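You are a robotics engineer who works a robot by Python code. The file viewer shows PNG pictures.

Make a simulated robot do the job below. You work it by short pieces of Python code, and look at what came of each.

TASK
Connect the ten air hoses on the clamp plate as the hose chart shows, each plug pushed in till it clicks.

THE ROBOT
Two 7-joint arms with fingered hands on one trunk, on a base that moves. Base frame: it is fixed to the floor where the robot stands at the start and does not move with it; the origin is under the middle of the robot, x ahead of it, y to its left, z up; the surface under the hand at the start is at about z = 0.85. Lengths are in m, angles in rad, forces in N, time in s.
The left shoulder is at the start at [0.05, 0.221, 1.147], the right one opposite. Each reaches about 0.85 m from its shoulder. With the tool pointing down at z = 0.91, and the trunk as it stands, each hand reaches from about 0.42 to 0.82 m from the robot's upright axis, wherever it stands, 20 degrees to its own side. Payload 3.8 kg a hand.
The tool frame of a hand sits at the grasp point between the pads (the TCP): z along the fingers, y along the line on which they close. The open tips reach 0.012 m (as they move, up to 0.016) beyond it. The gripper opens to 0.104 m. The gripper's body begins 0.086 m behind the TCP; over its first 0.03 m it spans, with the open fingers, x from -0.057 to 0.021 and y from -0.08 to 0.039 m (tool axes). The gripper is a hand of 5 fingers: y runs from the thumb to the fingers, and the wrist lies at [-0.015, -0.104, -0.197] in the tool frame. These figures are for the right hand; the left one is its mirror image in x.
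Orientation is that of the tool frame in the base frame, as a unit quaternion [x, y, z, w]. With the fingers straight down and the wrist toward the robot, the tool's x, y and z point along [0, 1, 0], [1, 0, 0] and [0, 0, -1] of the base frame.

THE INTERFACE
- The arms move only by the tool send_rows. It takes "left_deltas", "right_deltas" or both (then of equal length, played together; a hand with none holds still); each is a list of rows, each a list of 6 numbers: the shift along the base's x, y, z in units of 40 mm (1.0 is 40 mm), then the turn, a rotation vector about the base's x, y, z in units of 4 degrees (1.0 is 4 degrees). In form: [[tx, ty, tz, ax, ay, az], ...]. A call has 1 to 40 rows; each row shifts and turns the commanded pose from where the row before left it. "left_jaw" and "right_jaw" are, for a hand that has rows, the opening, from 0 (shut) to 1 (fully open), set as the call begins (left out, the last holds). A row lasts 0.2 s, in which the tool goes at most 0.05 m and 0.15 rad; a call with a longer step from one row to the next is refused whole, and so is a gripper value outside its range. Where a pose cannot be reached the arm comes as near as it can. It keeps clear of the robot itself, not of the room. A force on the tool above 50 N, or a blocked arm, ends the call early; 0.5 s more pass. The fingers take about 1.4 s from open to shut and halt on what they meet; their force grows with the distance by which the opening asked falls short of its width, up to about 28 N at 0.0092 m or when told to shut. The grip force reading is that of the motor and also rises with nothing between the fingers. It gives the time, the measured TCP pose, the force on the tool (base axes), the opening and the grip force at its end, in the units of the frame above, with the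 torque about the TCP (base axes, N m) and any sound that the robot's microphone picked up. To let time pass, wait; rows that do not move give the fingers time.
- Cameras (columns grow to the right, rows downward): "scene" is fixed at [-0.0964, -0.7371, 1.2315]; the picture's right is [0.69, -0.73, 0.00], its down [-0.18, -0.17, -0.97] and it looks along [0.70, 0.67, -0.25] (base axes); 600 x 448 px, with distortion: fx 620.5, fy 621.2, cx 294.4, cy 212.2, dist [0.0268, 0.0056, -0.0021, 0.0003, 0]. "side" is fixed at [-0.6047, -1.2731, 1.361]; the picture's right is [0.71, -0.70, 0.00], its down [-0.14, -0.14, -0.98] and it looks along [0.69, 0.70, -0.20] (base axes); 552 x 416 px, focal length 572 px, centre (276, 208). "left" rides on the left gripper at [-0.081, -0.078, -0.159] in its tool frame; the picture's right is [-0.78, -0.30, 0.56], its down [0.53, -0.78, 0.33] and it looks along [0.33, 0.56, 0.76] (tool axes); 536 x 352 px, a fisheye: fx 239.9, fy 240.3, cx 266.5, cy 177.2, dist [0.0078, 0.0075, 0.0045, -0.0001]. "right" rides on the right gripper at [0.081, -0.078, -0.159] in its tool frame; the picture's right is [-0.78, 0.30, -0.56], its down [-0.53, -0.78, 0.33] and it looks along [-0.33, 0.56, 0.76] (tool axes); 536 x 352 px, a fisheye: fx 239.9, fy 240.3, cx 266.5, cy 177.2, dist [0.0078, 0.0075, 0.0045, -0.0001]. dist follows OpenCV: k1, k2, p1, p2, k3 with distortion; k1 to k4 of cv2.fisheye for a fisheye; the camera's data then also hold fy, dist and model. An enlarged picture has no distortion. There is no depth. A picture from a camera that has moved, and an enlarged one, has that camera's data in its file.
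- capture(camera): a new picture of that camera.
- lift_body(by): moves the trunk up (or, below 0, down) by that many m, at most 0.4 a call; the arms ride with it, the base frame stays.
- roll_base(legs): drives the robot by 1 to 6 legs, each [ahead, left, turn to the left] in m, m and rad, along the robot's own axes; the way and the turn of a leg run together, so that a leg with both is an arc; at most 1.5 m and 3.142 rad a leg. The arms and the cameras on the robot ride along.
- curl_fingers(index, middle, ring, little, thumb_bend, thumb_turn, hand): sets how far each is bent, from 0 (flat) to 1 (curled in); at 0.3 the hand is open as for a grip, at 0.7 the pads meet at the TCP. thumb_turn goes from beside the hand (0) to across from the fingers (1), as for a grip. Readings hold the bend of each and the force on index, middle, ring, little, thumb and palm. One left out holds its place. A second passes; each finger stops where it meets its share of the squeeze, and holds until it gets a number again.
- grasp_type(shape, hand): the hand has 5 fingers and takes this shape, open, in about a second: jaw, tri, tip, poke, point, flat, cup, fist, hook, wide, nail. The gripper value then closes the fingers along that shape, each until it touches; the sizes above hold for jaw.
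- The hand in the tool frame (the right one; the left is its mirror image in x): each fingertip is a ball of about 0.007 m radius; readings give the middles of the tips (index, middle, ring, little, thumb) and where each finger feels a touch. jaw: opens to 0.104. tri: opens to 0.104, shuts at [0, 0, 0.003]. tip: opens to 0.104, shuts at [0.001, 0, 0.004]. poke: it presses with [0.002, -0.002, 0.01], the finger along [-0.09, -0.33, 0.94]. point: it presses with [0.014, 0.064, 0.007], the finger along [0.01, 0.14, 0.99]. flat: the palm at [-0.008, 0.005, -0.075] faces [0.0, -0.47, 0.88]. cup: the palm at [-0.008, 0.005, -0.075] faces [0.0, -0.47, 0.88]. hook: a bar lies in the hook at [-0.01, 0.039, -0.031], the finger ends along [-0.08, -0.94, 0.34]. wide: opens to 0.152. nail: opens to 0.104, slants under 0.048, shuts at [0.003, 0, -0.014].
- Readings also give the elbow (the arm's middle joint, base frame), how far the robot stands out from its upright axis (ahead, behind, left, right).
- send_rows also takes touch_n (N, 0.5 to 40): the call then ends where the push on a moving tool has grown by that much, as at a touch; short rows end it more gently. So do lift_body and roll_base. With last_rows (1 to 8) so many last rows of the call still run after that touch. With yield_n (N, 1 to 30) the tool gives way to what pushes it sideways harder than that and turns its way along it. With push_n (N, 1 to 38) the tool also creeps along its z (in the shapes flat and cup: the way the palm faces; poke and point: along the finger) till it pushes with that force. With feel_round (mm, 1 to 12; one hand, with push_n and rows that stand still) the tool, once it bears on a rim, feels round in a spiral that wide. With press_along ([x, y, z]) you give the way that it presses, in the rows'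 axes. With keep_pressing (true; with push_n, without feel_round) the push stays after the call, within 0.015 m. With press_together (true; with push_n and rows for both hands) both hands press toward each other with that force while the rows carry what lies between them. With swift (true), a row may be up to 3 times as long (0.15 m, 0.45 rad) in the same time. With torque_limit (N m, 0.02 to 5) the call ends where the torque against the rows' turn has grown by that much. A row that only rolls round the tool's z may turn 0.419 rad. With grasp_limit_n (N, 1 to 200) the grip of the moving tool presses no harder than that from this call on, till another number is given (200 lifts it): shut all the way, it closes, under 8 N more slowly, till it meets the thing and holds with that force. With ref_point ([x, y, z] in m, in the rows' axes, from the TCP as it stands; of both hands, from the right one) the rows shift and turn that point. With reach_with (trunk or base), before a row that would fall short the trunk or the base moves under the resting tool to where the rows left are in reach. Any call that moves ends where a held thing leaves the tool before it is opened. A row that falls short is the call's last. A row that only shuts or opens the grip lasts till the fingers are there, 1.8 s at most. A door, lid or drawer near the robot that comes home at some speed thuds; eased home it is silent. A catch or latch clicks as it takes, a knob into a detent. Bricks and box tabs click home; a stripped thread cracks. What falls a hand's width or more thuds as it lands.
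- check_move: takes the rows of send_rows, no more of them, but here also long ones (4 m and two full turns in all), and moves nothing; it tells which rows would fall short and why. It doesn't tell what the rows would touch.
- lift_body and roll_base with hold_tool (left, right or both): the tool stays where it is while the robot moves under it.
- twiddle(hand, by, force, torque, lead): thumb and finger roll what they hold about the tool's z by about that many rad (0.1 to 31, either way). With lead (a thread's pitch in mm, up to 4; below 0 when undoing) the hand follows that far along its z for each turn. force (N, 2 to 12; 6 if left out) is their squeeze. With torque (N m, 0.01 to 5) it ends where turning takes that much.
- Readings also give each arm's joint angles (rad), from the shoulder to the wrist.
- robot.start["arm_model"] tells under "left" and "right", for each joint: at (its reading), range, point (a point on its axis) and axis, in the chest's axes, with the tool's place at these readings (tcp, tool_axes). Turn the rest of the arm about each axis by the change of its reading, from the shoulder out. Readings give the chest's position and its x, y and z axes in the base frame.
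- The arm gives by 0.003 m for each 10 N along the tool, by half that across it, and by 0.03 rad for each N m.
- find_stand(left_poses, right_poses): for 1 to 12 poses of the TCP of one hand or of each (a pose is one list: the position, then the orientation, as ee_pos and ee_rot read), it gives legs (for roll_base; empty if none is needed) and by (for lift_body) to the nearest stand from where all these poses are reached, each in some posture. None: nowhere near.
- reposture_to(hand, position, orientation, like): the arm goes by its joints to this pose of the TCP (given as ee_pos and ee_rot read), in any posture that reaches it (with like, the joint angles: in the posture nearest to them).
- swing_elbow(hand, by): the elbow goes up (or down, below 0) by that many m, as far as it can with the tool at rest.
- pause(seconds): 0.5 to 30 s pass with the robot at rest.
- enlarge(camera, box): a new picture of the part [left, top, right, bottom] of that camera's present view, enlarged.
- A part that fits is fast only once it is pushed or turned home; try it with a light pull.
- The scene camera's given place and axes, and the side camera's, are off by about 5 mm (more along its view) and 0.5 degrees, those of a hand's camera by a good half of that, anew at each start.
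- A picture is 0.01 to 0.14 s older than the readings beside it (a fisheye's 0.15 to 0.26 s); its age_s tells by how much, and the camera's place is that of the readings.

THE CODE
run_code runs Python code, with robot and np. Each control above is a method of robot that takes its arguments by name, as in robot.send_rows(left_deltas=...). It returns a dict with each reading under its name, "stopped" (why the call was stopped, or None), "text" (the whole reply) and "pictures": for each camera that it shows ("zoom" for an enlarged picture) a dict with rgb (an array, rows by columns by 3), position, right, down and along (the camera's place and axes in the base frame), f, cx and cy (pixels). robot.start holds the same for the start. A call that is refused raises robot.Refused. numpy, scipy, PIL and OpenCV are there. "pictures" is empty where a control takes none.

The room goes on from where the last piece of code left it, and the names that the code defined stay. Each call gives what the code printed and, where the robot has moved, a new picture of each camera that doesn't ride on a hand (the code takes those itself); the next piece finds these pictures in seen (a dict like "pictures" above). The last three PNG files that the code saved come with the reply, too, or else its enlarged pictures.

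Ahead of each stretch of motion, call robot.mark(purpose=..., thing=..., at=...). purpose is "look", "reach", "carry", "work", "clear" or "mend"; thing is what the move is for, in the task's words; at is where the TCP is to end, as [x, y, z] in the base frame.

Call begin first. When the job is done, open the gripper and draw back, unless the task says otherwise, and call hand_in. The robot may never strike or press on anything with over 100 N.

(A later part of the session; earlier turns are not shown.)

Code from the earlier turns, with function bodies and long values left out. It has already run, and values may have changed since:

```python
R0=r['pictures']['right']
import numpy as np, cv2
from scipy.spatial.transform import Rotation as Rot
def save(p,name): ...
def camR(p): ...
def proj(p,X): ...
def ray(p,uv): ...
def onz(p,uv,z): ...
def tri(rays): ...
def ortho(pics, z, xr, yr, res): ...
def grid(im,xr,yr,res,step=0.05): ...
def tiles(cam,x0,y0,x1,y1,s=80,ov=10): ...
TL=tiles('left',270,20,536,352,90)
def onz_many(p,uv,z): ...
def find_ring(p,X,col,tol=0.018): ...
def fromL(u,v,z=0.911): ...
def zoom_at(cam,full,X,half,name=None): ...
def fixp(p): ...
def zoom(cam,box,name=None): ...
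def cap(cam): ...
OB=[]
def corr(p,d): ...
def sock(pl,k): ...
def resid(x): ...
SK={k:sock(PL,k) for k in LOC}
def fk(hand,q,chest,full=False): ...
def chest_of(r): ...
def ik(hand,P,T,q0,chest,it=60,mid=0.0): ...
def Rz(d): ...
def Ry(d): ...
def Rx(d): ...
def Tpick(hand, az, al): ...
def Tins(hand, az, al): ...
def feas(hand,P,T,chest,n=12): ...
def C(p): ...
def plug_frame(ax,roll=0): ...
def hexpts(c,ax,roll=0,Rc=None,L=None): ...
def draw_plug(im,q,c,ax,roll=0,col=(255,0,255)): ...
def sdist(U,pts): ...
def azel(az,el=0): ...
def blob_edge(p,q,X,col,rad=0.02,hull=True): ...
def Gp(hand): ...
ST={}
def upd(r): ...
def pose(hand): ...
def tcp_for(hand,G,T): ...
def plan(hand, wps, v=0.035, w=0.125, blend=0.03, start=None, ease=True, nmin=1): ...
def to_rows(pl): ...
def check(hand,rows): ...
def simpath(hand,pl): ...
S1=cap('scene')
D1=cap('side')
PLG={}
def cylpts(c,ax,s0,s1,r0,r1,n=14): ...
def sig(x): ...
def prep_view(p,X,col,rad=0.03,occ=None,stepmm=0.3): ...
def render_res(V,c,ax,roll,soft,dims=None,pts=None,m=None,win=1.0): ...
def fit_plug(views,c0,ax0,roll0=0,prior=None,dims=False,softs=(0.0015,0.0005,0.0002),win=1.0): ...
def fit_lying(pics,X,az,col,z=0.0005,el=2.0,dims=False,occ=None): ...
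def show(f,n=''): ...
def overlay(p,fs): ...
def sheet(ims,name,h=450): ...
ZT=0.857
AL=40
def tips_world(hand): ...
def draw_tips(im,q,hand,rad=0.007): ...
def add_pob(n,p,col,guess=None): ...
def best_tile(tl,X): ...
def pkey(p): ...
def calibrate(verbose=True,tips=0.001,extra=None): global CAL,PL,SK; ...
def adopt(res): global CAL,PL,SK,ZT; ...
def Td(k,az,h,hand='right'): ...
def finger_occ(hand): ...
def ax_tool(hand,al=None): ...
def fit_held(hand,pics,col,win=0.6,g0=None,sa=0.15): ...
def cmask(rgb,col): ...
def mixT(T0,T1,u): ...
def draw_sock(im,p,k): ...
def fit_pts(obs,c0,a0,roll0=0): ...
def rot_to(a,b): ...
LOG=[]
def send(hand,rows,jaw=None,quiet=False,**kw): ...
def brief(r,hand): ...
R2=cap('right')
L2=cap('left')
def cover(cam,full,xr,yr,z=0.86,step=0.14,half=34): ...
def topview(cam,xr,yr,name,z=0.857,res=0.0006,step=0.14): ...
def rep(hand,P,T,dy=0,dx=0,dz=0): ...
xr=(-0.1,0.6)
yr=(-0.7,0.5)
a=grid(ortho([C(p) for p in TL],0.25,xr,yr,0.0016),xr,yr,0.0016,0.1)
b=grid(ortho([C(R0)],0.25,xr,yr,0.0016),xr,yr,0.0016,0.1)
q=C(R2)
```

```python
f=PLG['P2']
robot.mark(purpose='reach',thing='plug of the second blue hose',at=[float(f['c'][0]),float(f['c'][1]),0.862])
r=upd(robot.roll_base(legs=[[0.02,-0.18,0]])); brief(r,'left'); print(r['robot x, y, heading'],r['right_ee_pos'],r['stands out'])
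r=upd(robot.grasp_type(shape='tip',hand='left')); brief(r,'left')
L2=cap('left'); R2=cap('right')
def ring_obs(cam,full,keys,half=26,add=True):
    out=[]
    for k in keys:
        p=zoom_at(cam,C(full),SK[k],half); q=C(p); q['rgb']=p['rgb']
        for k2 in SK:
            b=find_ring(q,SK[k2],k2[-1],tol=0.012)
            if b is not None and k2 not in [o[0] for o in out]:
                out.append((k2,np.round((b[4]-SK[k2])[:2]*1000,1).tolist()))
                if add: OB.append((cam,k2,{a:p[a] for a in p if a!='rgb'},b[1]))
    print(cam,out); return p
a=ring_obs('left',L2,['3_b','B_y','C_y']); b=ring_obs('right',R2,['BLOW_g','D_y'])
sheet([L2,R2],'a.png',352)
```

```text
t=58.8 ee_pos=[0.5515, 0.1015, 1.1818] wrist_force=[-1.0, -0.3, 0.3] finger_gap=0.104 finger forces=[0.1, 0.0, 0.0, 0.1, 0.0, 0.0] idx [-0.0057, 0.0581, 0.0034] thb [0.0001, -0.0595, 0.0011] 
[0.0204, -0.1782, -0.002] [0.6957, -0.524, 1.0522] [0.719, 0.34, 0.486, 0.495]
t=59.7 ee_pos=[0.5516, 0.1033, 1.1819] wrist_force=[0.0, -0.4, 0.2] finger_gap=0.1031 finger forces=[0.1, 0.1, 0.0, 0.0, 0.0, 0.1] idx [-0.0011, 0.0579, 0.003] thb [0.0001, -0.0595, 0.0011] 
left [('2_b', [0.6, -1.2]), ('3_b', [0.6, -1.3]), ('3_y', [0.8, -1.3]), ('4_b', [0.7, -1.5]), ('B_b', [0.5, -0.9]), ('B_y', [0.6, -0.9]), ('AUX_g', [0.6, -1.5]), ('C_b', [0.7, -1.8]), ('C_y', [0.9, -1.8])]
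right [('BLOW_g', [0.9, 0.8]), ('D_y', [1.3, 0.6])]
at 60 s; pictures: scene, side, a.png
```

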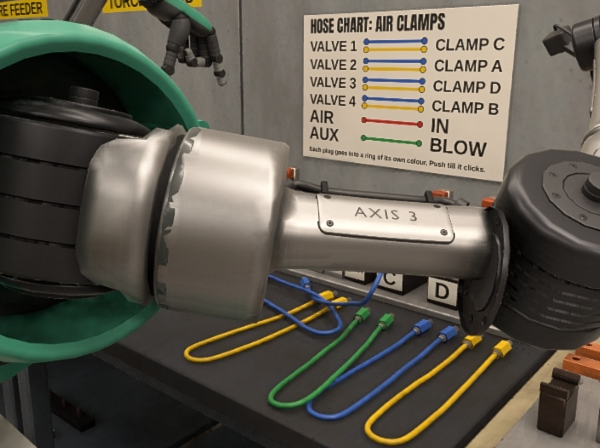

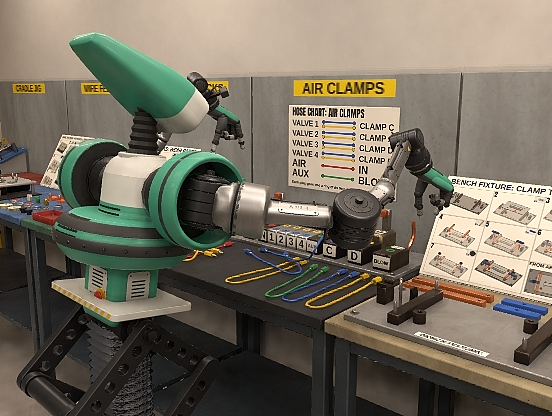

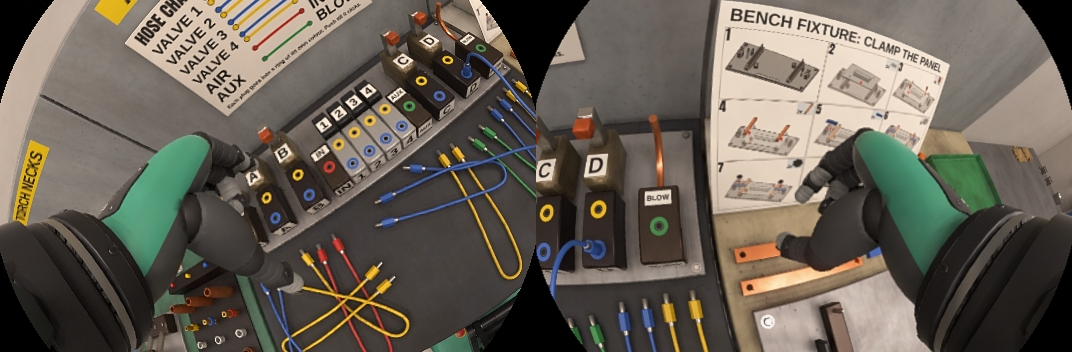

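```python
def plan2(lw,rw,**kw):
    a=plan('left',lw,**kw); b=plan('right',rw,**kw); n=max(len(a[0]),len(b[0]))
    return to_rows(plan('left',lw,nmin=n,**kw)),to_rows(plan('right',rw,nmin=n,**kw))
def send2(lr,rr,**kw):
    r=upd(robot.send_rows(left_deltas=lr,right_deltas=rr,**kw)); LOG.append(r['text']); brief(r,'left'); brief(r,'right'); return r
def Tgrasp(hand,az,al=AL,roll=2):
    # a little thumb-up roll about the plug's axis
    return Rot.from_rotvec(azel(az)*np.radians(roll)*(-1 if hand=='right' else 1)).as_matrix()@Tpick(hand,az,al)
def grasp_pose(hand,f,al=AL,along=0.001,dz=0.0022):
    T=Tgrasp(hand,f['az'],al); return tcp_for(hand,np.r_[f['c'][:2],ZT+dz]+along*azel(f['az']),T),T
f=PLG['P2']; Pg,T=grasp_pose('left',f); print(Pg,(T@[0,-0.02,0])[2])
To=Tins('right',75,45); Po=np.array([0.65,-0.47,1.04])
P0,T0=pose('left')
lr,rr=plan2([(Pg+[0,-0.008,0.045],T)],[(Po,To)])
print(len(lr),robot.check_move(left_deltas=lr,right_deltas=rr)['text'])
o=simpath('left',plan('left',[(Pg+[0,-0.008,0.045],T)])); print(np.round(o[-1][0],2),max(a[1] for a in o),np.round(o[-1][3][3],2))
```

```text
[ 0.60329521 -0.00171644  0.86215237] 0.0006979899340500195
11 every row is in reach
left fingertips at the last pose, as now bent (base frame): [[0.66, -0.019, 0.903], [0.597, -0.04, 0.944], [0.594, -0.034, 0.961], [0.593, -0.031, 0.972], [0.545, -0.001, 0.909]]
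right fingertips at the last pose, as now bent (base frame): [[0.672, -0.474, 1.038], [0.636, -0.508, 1.068], [0.629, -0.524, 1.062], [0.624, -0.536, 1.059], [0.629, -0.463, 1.039]]
[ 1.22  0.46 -1.26  1.67  0.13 -1.8   0.46] 0.000145328834595249 [0.32 0.15 1.03]
at 60 s; pictures: scene, side
```

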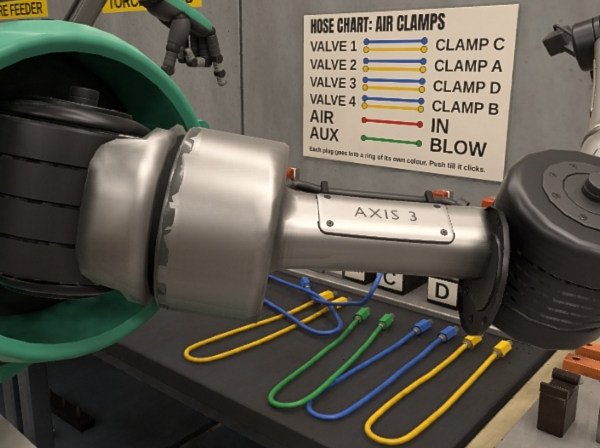

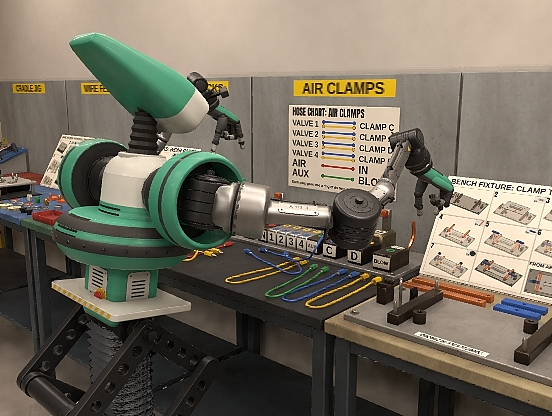

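```python
robot.mark(purpose='reach',thing='plug of the second blue hose',at=list(map(float,Pg)))
r=send2(lr,rr,left_jaw=0.28)
L2=cap('left'); R2=cap('right'); P,T=pose('left')
pt=zoom_at('left',C(L2),P,40); ims=[]
for n in('P2','P1','P3'):
    p=zoom_at('left',C(L2),PLG[n]['c'],30); f=add_pob(n,p,'b'); print(n,np.round((f['c']-PLG[n]['c'])*1000,1),round(f['cost'],1)); ims.append(overlay(p,f))
sheet([draw_tips(pt['rgb'].copy(),C(pt),'left')]+ims,'a.png',450); sheet([L2,R2],'b.png',352)
```

```text
t=62.6 ee_pos=[0.6031, -0.0097, 0.9071] wrist_force=[-0.7, -1.0, -0.4] finger_gap=0.0281 finger forces=[0.0, 0.1, 0.0, 0.0, 0.0, 0.0] idx [0.0, 0.0211, 0.0039] thb [0.0, -0.022, 0.0035] 
t=62.6 ee_pos=[0.6507, -0.4701, 1.0402] wrist_force=[0.0, -0.1, -0.3] finger_gap=0.03 finger forces=[0.0, 0.1, 0.1, 0.0, 0.1, 0.0] idx [-0.0001, 0.0221, 0.0032] thb [-0.0003, -0.023, 0.0026] 
P2 [0.8 0.  0.9] 19.0
P1 [ 1.1 -0.8 -0.3] 5.1
P3 [ 0.2 -0.6  0.3] 29.7
at 63 s; pictures: scene, side, a.png, b.png
```

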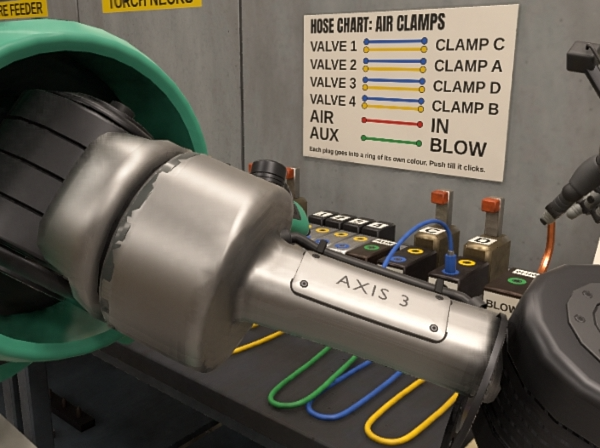

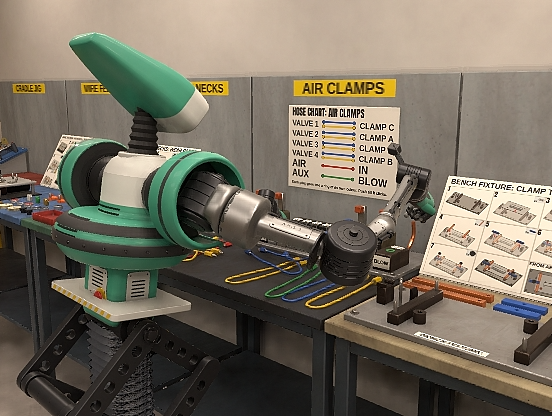

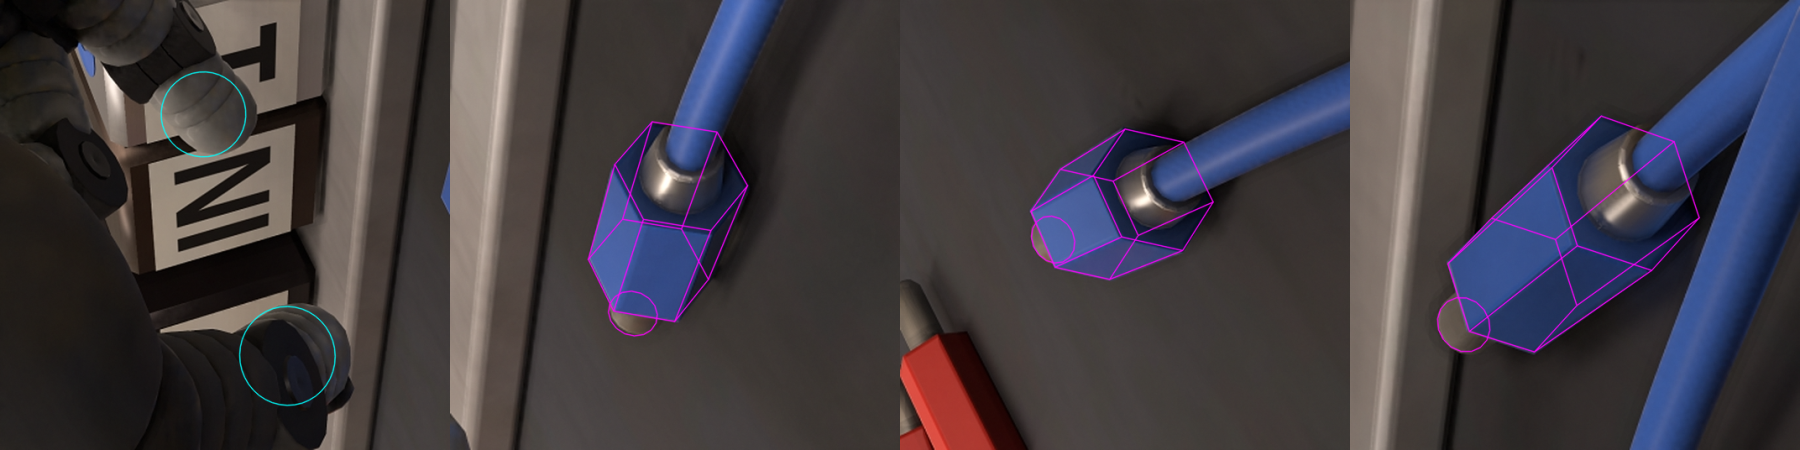

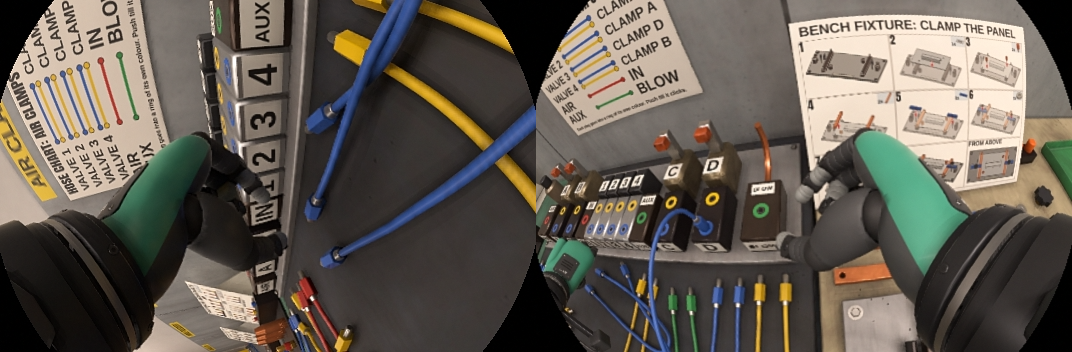

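```python
def refit(hand,n,col,half=30,el=3):
    full=cap(hand); f0=PLG[n]; p=zoom_at(hand,C(full),f0['c'],half); V=[prep_view(p,f0['c'],col)]
    pr=lambda c,a,ro:[(c[0]-f0['c'][0])/0.002,(c[1]-f0['c'][1])/0.002,(c[2]-f0['c'][2])/0.001,np.degrees(a[2]-f0['ax'][2])/el,(ro-f0['roll'])/0.1]
    f=fit_plug(V,f0['c'],f0['ax'],f0['roll'],pr,softs=(0.002,0.0007,0.0002)); show(f,n); print(' shift',np.round((f['c']-f0['c'])*1000,1)); return f,overlay(p,f)
def descend(hand,f,al=AL,**kw):
    Pg,T=grasp_pose(hand,f,al,**kw)
    return send(hand,to_rows(plan(hand,[(Pg+[0,0,0.018],T),(Pg,T,0.012)],v=0.025)))
def pinch_lift(hand,force=9,up=0.045):
    r=send(hand,[[0]*6],jaw=0.0,grasp_limit_n=force); P,T=pose(hand)
    return send(hand,to_rows(plan(hand,[(P+[0,0,0.008],T,0.006),(P+[0,0,up],T)],v=0.025)))
f,im=refit('left','P2','b'); PLG['P2']=f
r=descend('left',f); print(r.get('left_touch'),tips_world('left')[[0,4]])
L2=cap('left'); P,T=pose('left'); pt=zoom_at('left',C(L2),P,35)
sheet([im,draw_tips(overlay(pt,f),C(pt),'left')],'a.png',450)
def Tover(hand,k,az,al,h): 
    T=Tins(hand,az,al); return tcp_for(hand,SK[k]+[0,0,h],T),T
for al in(40,15):
    Pt,Tt=Tover('left','4_b',-25,al,0.05); print(check('left',to_rows(plan('left',[(P+[0,0,0.045],T),(Pt,Tt)]))))
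```

```text
P2 [6.044e-01 4.000e-04 8.578e-01] az 81.0 el -5.0 roll -1 cost 18.7 
 shift [1.  0.3 0.7]
t=64.0 ee_pos=[0.6026, -0.003, 0.8623] wrist_force=[-0.3, -0.3, -0.3] finger_gap=0.0281 finger forces=[0.0, 0.0, 0.1, 0.0, 0.1, 0.1] idx [0.0, 0.0211, 0.0039] thb [0.0, -0.022, 0.0035] 
None [[ 0.62380621 -0.00332566  0.8590426 ]
 [ 0.58122294  0.00309387  0.86083844]]
every row is in reach
left fingertips at the last pose, as now bent (base frame): [[0.702, -0.083, 0.961], [0.655, -0.088, 0.995], [0.638, -0.084, 0.991], [0.626, -0.079, 0.989], [0.683, -0.121, 0.962]]
every row is in reach
left fingertips at the last pose, as now bent (base frame): [[0.702, -0.082, 0.961], [0.671, -0.095, 1.008], [0.654, -0.09, 1.012], [0.642, -0.086, 1.016], [0.683, -0.121, 0.963]]
at 64 s; pictures: scene, side, a.png
```

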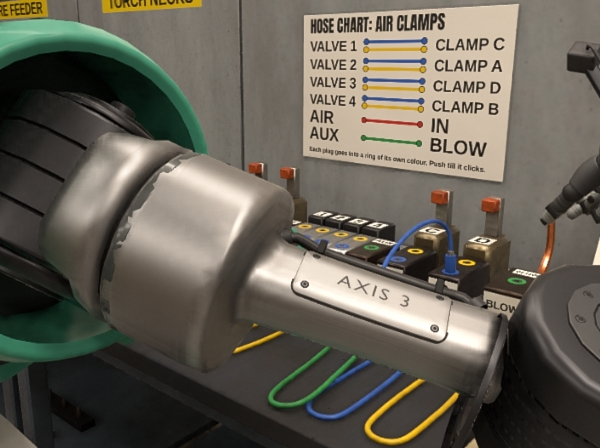

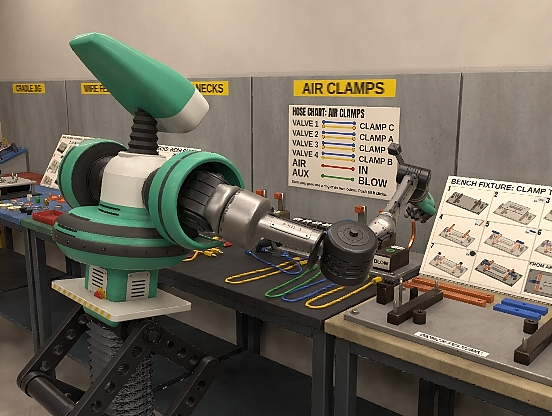

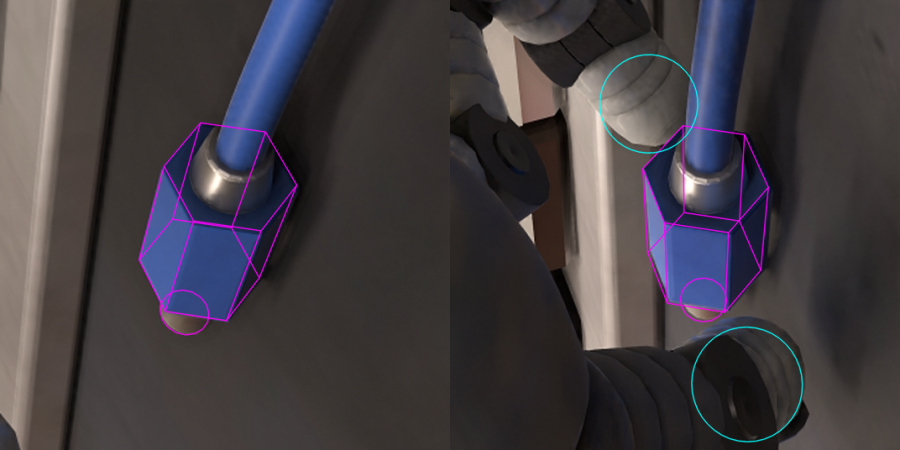

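```python
def carry(hand,k,az,via=None,al0=AL,al1=18,h0=0.058,h1=0.05,f1=4.5,force=9,lift=0.04,side=8):
    # pinch, lift, turn the plug upright on the way, then let it swivel while the hand rights itself
    r=send(hand,[[0]*6],jaw=0.0,grasp_limit_n=force); P,T=pose(hand)
    Pt,Tt=Tover(hand,k,az,al0,h0); Pe,Te=Tover(hand,k,az,al1,h1)
    robot.mark(purpose='carry',thing=THING,at=list(map(float,Pe)))
    wps=[(P+[0,0,0.008],T,0.006),(P+[0,0,lift],T,0.025)]
    if via is None: via=[(0.35*Pt+0.65*P)*[1,1,0]+[0,0,Pt[2]-0.005]]
    L=np.cumsum([np.linalg.norm(b-a) for a,b in zip([wps[-1][0]]+[np.array(v) for v in via],[np.array(v) for v in via]+[Pt])])
    for v,l in zip(via,L): wps.append((np.array(v),mixT(T,Tt,0.85*l/L[-1])))
    wps.append((Pt,Tt))
    r=send(hand,to_rows(plan(hand,wps,v=0.03,w=0.13)))
    snap=zoom(hand,[236,188,286,238] if hand=='right' else [250,188,300,238])
    if r['stopped']: return snap
    r=send(hand,to_rows(plan(hand,[(Pe,Te)],w=0.06)),jaw=0.0,grasp_limit_n=f1)
    return snap
def look(hand,k,name='a.png',extra=[],half=14,obs=None,scene=True):
    global PT,PO,PS
    other='left' if hand=='right' else 'right'
    PT=zoom(hand,[231,185,291,245] if hand=='right' else [245,185,305,245]); ims=[PT]; X=SK[k]+[0,0,0.02]
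    PO=PS=None
    if obs is not False:
        try: PO=zoom_at(other,C(cap(other)),X,half); ims.append(PO)
        except robot.Refused: pass
    if scene: PS=zoom_at('scene',C(S1),X,37); ims.append(PS)
    sheet(ims+extra,name,536)
THING='plug of a blue hose to valve 4'
send('left',[[0.02,0.03,-0.025,0,0,0]])
snap=carry('left','4_b',-25)
look('left','4_b'); save(snap,'b.png')
```

```text
t=64.6 ee_pos=[0.6054, -0.0013, 0.8609] wrist_force=[0.0, -0.6, 1.2] finger_gap=0.0281 finger forces=[0.5, 0.1, 0.0, 0.1, 0.0, 0.0] idx [0.0, 0.0211, 0.0039] thb [0.0, -0.022, 0.0035] 
t=66.1 ee_pos=[0.6054, -0.0012, 0.8611] wrist_force=[0.1, 0.8, 1.3] finger_gap=0.0131 finger forces=[7.5, 0.0, 0.0, 0.1, 7.1, 0.1] idx [-0.0009, 0.0129, 0.0041] thb [-0.0001, -0.013, 0.0023] 
t=70.6 ee_pos=[0.6879, -0.1017, 0.9727] wrist_force=[-0.4, 1.4, 0.5] finger_gap=0.0114 finger forces=[6.6, 0.0, 0.0, 0.1, 6.7, 0.1] idx [-0.001, 0.0097, 0.0028] thb [-0.001, -0.0095, 0.0019] 
t=72.8 ee_pos=[0.6897, -0.0994, 0.9633] wrist_force=[0.0, 0.9, 0.7] finger_gap=0.0114 finger forces=[3.0, 0.0, 0.1, 0.0, 2.8, 0.1] idx [-0.001, 0.0097, 0.0028] thb [-0.0007, -0.0112, 0.0018]
at 73 s; pictures: scene, side, a.png, b.png
```

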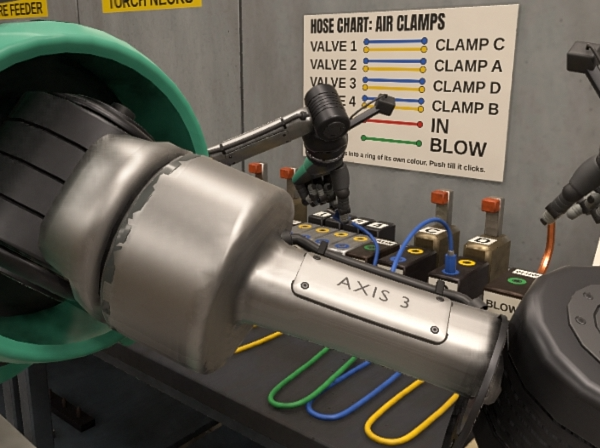

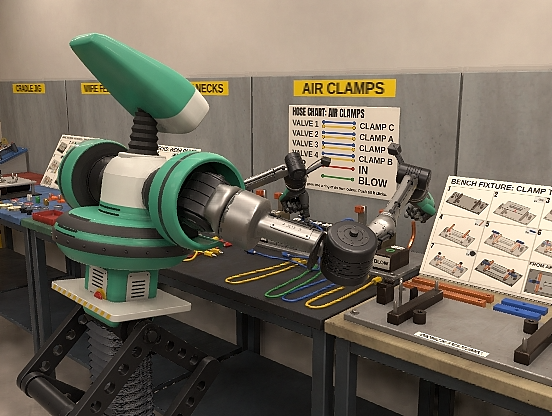

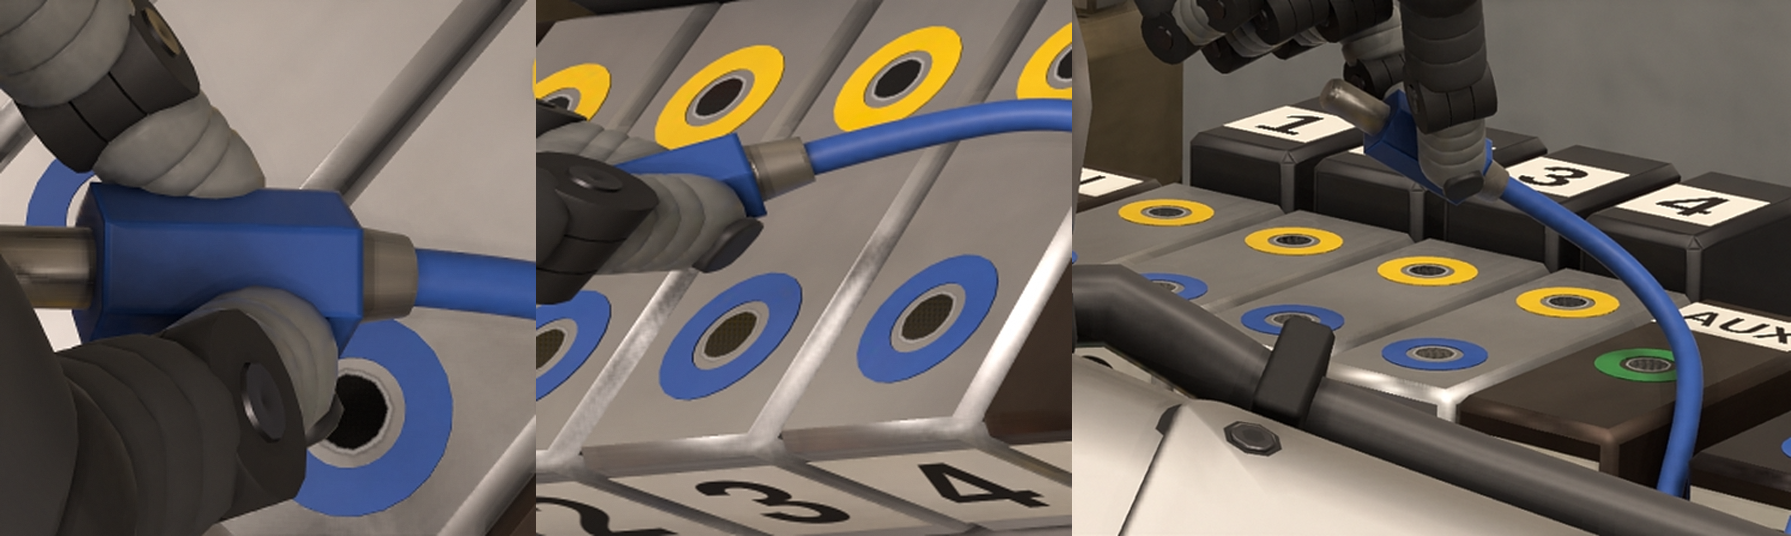

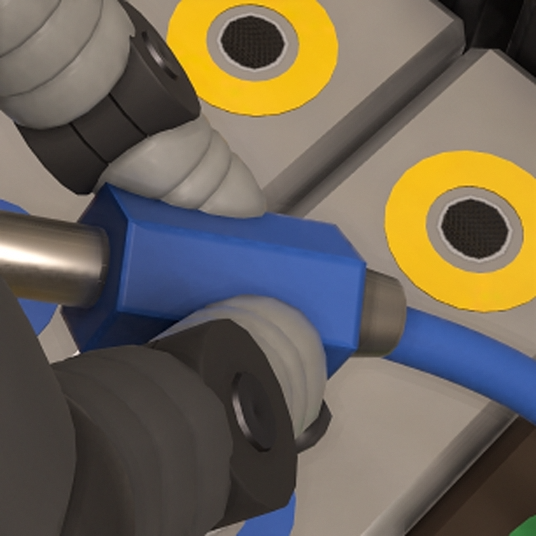

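```python
P,T=pose('left'); f0=dict(c=np.array([0.600,-0.008,ZT]),az=78); Pg,Tg=grasp_pose('left',f0,50)
robot.mark(purpose='mend',thing='plug of a blue hose, swung round in the pinch',at=list(map(float,Pg)))
r=send('left',to_rows(plan('left',[(np.r_[0.6*Pg[:2]+0.4*P[:2],0.955],mixT(T,Tg,0.6)),(Pg+[0,0,0.035],Tg),(Pg+[0,0,0.015],Tg,0.012)],v=0.03,w=0.13)))
R2=cap('right'); a=zoom('left',[235,175,315,255]); b=zoom_at('right',C(R2),Pg,16); c=zoom('side',[200,200,400,350]); sheet([a,b,c],'a.png',450)
```

```text
t=76.9 ee_pos=[0.5993, -0.0093, 0.8789] wrist_force=[0.5, -0.2, -0.4] finger_gap=0.0102 finger forces=[2.8, 0.2, 0.1, 0.1, 2.8, 0.1] idx [-0.001, 0.0097, 0.0028] thb [-0.0009, -0.0092, 0.0024]
at 77 s; pictures: scene, side, a.png
```

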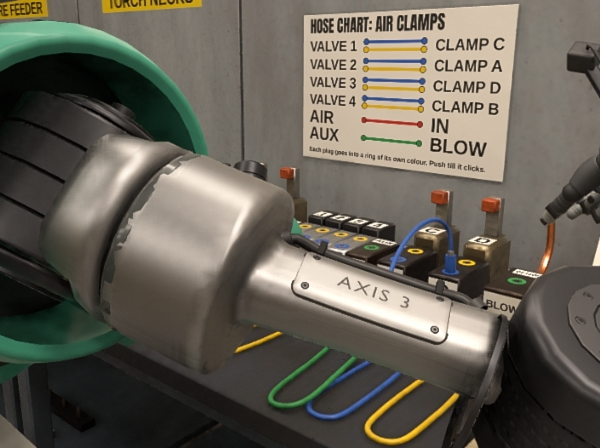

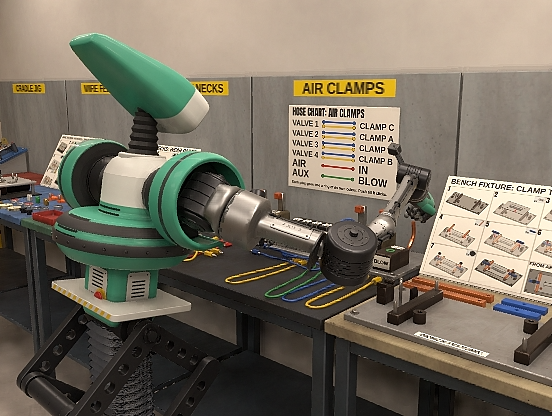

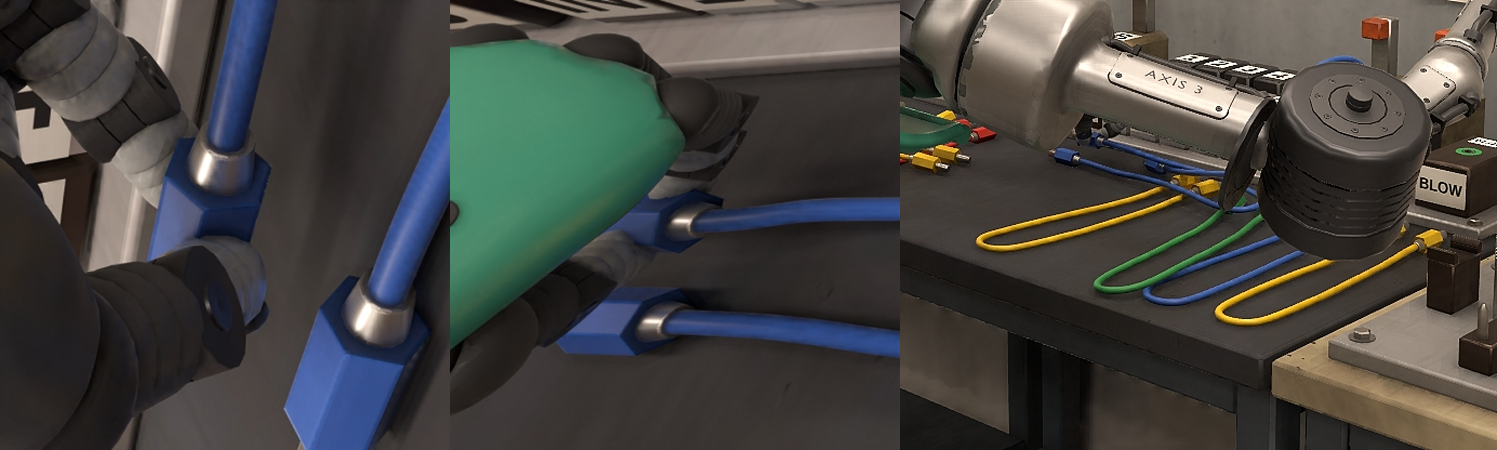

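```python
for t_ in LOG[-5:]: print([l for l in t_.split('\n') if l.startswith(('left_touch','left_bend','left_grip'))])
r=send('left',[[0,0,-0.15,0,0,0],[0,0,-0.15,0,0,0],[0,0,-0.07,0,0,0]])
r=send('left',[[0]*6],jaw=0.28)
P,T=pose('left'); r=send('left',to_rows(plan('left',[(P+[-0.012,-0.005,0.055],T)],v=0.025)))
r=upd(robot.grasp_type(shape='tri',hand='left')); brief(r,'left'); print(r['left_fingertips'],r['left_bend'])
L2=cap('left'); a=zoom('left',[215,130,375,290]); sheet([a,L2],'a.png',450)
```

```text
['left_grip_force: 0.1', 'left_bend: [0.59, 0.93, 0.95, 0.96, 0.59, 1.0]', 'left_touch: [[-0.0035, 0.0231, 0.0123], -, -, -, -]']
['left_grip_force: 9.2', 'left_bend: [0.65, 0.97, 0.99, 1.0, 0.65, 1.0]', 'left_touch: [[0.0004, 0.0086, 0.0038], -, -, -, [-0.0021, -0.0084, 0.0044]]']
['left_grip_force: 9.2', 'left_bend: [0.69, 1.0, 1.0, 1.0, 0.67, 1.0]', 'left_touch: [[-0.0016, 0.0075, 0.0027], -, -, -, [-0.0007, -0.0069, 0.0019]]']
['left_grip_force: 4.9', 'left_bend: [0.68, 0.99, 1.0, 1.0, 0.66, 1.0]', 'left_touch: [[-0.0003, 0.0079, 0.003], -, -, -, [-0.0023, -0.0075, 0.0028]]']
['left_grip_force: 4.9', 'left_bend: [0.68, 0.99, 1.0, 1.0, 0.67, 1.0]', 'left_touch: [[-0.001, 0.008, 0.003], -, -, -, [-0.0012, -0.0067, 0.0027]]']
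t=81.1 ee_pos=[0.6, -0.0096, 0.8664] wrist_force=[0.3, 0.8, -0.1] finger_gap=0.0102 finger forces=[3.7, 0.0, 0.0, 0.0, 3.9, 0.1] idx [-0.0012, 0.0109, 0.0045] thb [-0.0011, -0.0107, 0.002] 
t=82.9 ee_pos=[0.6001, -0.0096, 0.8667] wrist_force=[0.6, 0.5, -0.4] finger_gap=0.0294 finger forces=[0.0, 0.1, 0.1, 0.0, 0.2, 0.1] idx [0.0005, 0.0219, 0.0041] thb [0.0006, -0.0219, 0.0026] 
t=84.3 ee_pos=[0.5889, -0.016, 0.921] wrist_force=[0.3, 1.1, 0.0] finger_gap=0.0295 finger forces=[0.0, 0.0, 0.0, 0.0, 0.1, 0.0] idx [0.0005, 0.0219, 0.0041] thb [0.0005, -0.0227, 0.0036] 
t=85.2 ee_pos=[0.5891, -0.0159, 0.9209] wrist_force=[-0.2, -1.3, -0.5] finger_gap=0.1018 finger forces=[0.1, 0.0, 0.0, 0.0, 0.1, 0.0] idx [-0.008, 0.059, 0.0029] thb [-0.0003, -0.0582, 0.0025] 
[[-0.008, 0.059, 0.0029], [0.009, 0.0541, 0.0047], [0.0258, -0.007, -0.0563], [0.0364, -0.008, -0.0609], [-0.0003, -0.0582, 0.0025]] [0.3, 0.33, 0.95, 0.96, 0.33, 0.97]
at 85 s; pictures: scene, side, a.png
```

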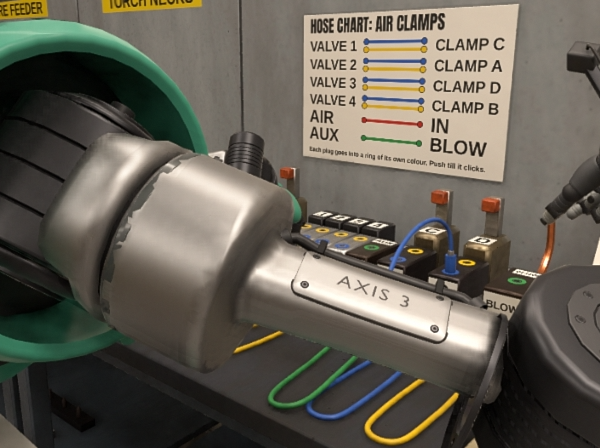

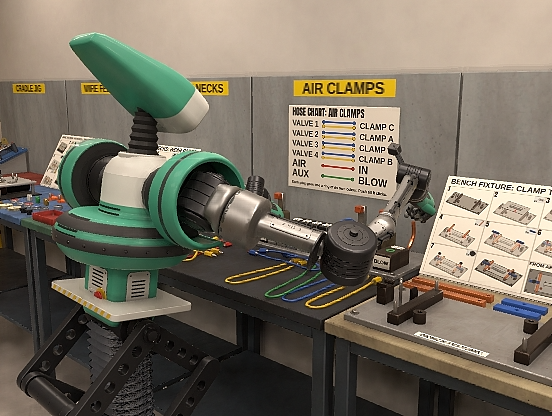

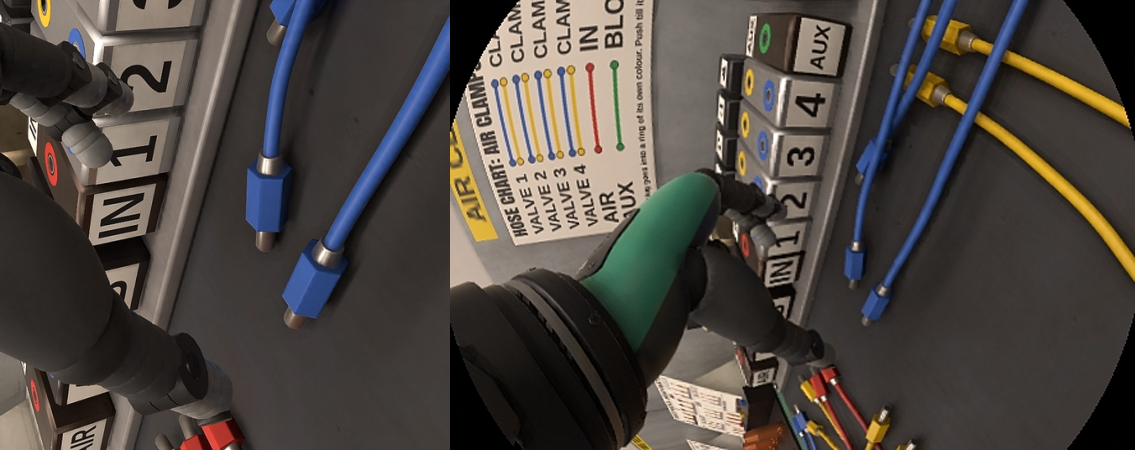

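```python
AL=48
def tri_pose(hand,f,al=None,roll=-7,back=0.0045,zi=0.8588):
    al=AL if al is None else al; T=Tgrasp(hand,f['az'],al,roll); s=1 if hand=='right' else -1
    idx=T@np.array([0.008*s,0.0215,0.0037]); a=azel(f['az']); z=zi-idx[2]+(f['c'][2]-ZT if f['c'][2]-ZT>0.002 else 0)
    # the plug's axis lies in the tool's middle plane
    P=np.r_[f['c'][:2],0]-back*a+[0,0,z]; n=T[:,1]; nh=n*[1,1,0]
    P+=nh*((np.r_[f['c'][:2],max(f['c'][2],ZT)]-P)@n)/(nh@n)
    return P,T
def descend(hand,f,jaw=None,**kw):
    Pg,T=tri_pose(hand,f,**kw)
    return send(hand,to_rows(plan(hand,[(Pg+[0,0,0.02],T),(Pg,T,0.011)],v=0.025)),jaw=jaw)
PLG['P2']=dict(c=np.array([0.600,-0.006,ZT]),ax=azel(80),az=80,roll=0)
p=zoom_at('left',C(L2),PLG['P2']['c'],30); f=fit_lying([p],PLG['P2']['c'],80,'b',z=0.0007,el=4); show(f); PLG['P2']=f
save(overlay(p,f),'b.png')
Pg,T=tri_pose('left',f); print(Pg)
robot.mark(purpose='reach',thing='plug of the second blue hose',at=list(map(float,Pg)))
P0,T0=pose('left')
r=send('left',to_rows(plan('left',[(Pg+[0,0,0.035],T)],v=0.006)),jaw=0.28); print(r['left_fingertips'])
r=descend('left',f); print(r.get('left_touch'),np.round(tips_world('left')[[0,1,4]],4))
L2=cap('left'); P,T=pose('left'); pt=zoom_at('left',C(L2),P,35)
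sheet([draw_tips(overlay(pt,f),C(pt),'left')],'a.png',536)
```

```text
[ 0.5981 -0.0059  0.8572] az 103.1 el -8.2 roll 1 cost 12.0 
[ 0.59826776 -0.01046611  0.86422209]
t=87.2 ee_pos=[0.597, -0.009, 0.8991] wrist_force=[0.3, 0.1, -0.3] finger_gap=0.0296 finger forces=[0.1, 0.1, 0.0, 0.0, 0.0, 0.0] idx [-0.0084, 0.0204, 0.0041] thb [0.0003, -0.0245, 0.003] 
[[-0.0084, 0.0204, 0.0041], [0.009, 0.0213, 0.0038], [0.0247, -0.0067, -0.0548], [0.0372, -0.0078, -0.062], [0.0003, -0.0245, 0.003]]
t=88.5 ee_pos=[0.5997, -0.0105, 0.8647] wrist_force=[-0.2, -0.6, 0.3] finger_gap=0.0291 finger forces=[0.5, 0.0, 0.0, 0.0, 0.6, 0.0] idx [-0.0084, 0.0204, 0.0041] thb [-0.0001, -0.023, 0.004] 
[[-0.0133, 0.0226, 0.0123], None, None, None, [-0.0019, -0.0268, 0.0101]] [[ 0.6213 -0.009   0.8587]
 [ 0.6177  0.0033  0.8706]
 [ 0.5773 -0.0132  0.8588]]
at 89 s; pictures: scene, side, b.png, a.png
```

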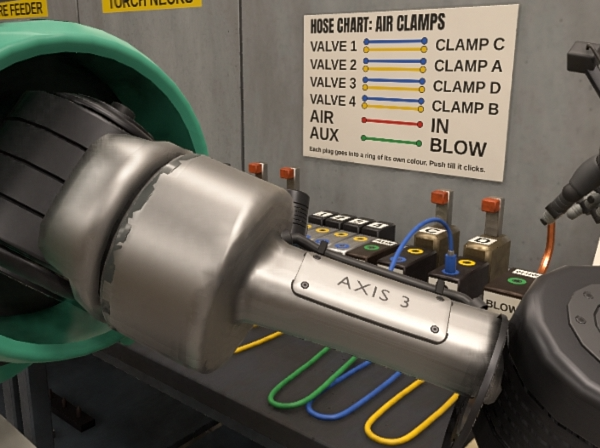

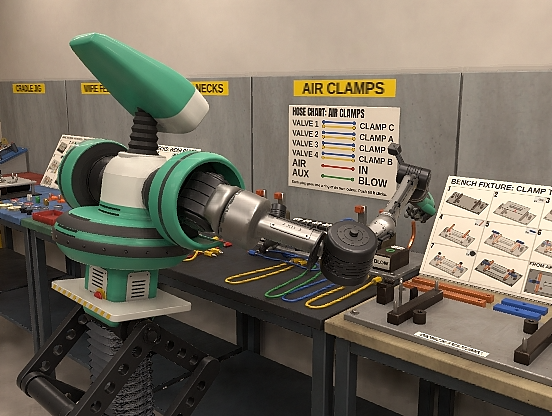

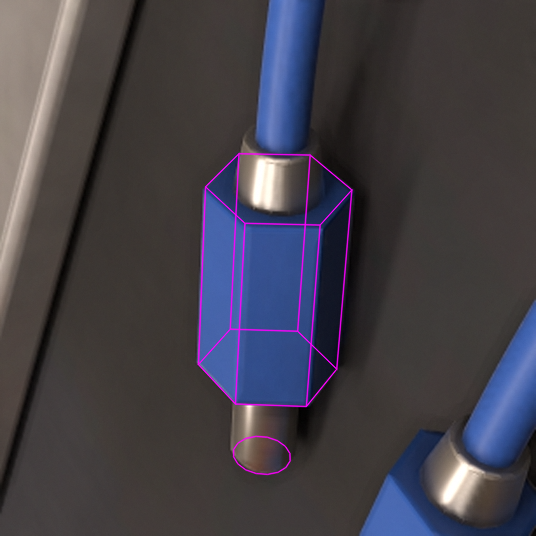

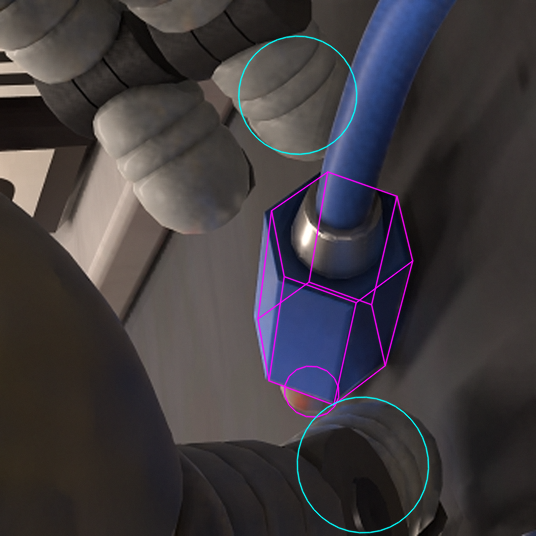

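```python
def brief(r,hand):
    ks=['ee_pos','wrist_force','finger forces']
    s=' '.join('%s=%s'%(k,r.get(hand+'_'+k)) for k in ks); t=np.round(np.array(r[hand+'_fingertips'])[[0,1,4]]*1000,1).tolist()
    known=[k for k in robot.start.keys()]+['left_mean force','right_mean force','left_touch','right_touch','right joints allow','left joints allow','stands out','t:']
    ex=[l for l in r['text'].split('\n') if l.strip() and not any(l.startswith(k+':') or (len(k)>9 and l.startswith(k)) for k in known)]
    print('t=%s'%r.get('t'),s,'tips',t,ex if ex else '')
r=send('left',[[0]*6],jaw=0.0,grasp_limit_n=12); print(r.get('left_touch')); a=zoom('left',[245,180,315,250]); P,T=pose('left')
robot.mark(purpose='carry',thing=THING,at=list(map(float,SK['4_b']+[0,0,0.045])))
r=send('left',to_rows(plan('left',[(P+[0,0,0.008],T,0.006),(P+[0,0,0.045],T)],v=0.025))); print(r.get('left_touch')); b=zoom('left',[245,180,315,250])
R2=cap('right'); P,T=pose('left'); c=zoom_at('right',C(R2),P,14)
sheet([a,b,c],'a.png',536)
```

```text
t=89.3 ee_pos=[0.6005, -0.0116, 0.8659] wrist_force=[-0.1, 0.0, 4.2] finger forces=[4.1, 0.0, 0.0, 0.0, 0.5, 0.0] tips [[-8.2, 13.4, 5.0], [9.3, 12.7, 3.8], [-0.7, -15.2, 2.7]] 
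[[-0.012, 0.0151, 0.0116], None, None, None, [-0.0016, -0.0079, 0.0032]]
t=90.8 ee_pos=[0.5986, -0.0105, 0.9102] wrist_force=[0.2, -0.7, -0.2] finger forces=[5.6, 2.6, 0.1, 0.1, 6.6, 0.1] tips [[-8.9, 12.1, 4.2], [9.2, 6.3, 3.8], [0.5, -11.9, 1.9]] 
[[-0.0069, 0.007, 0.0032], [0.0037, 0.0052, 0.0097], None, None, [-0.0018, -0.0067, 0.0037]]
at 91 s; pictures: scene, side, a.png
```

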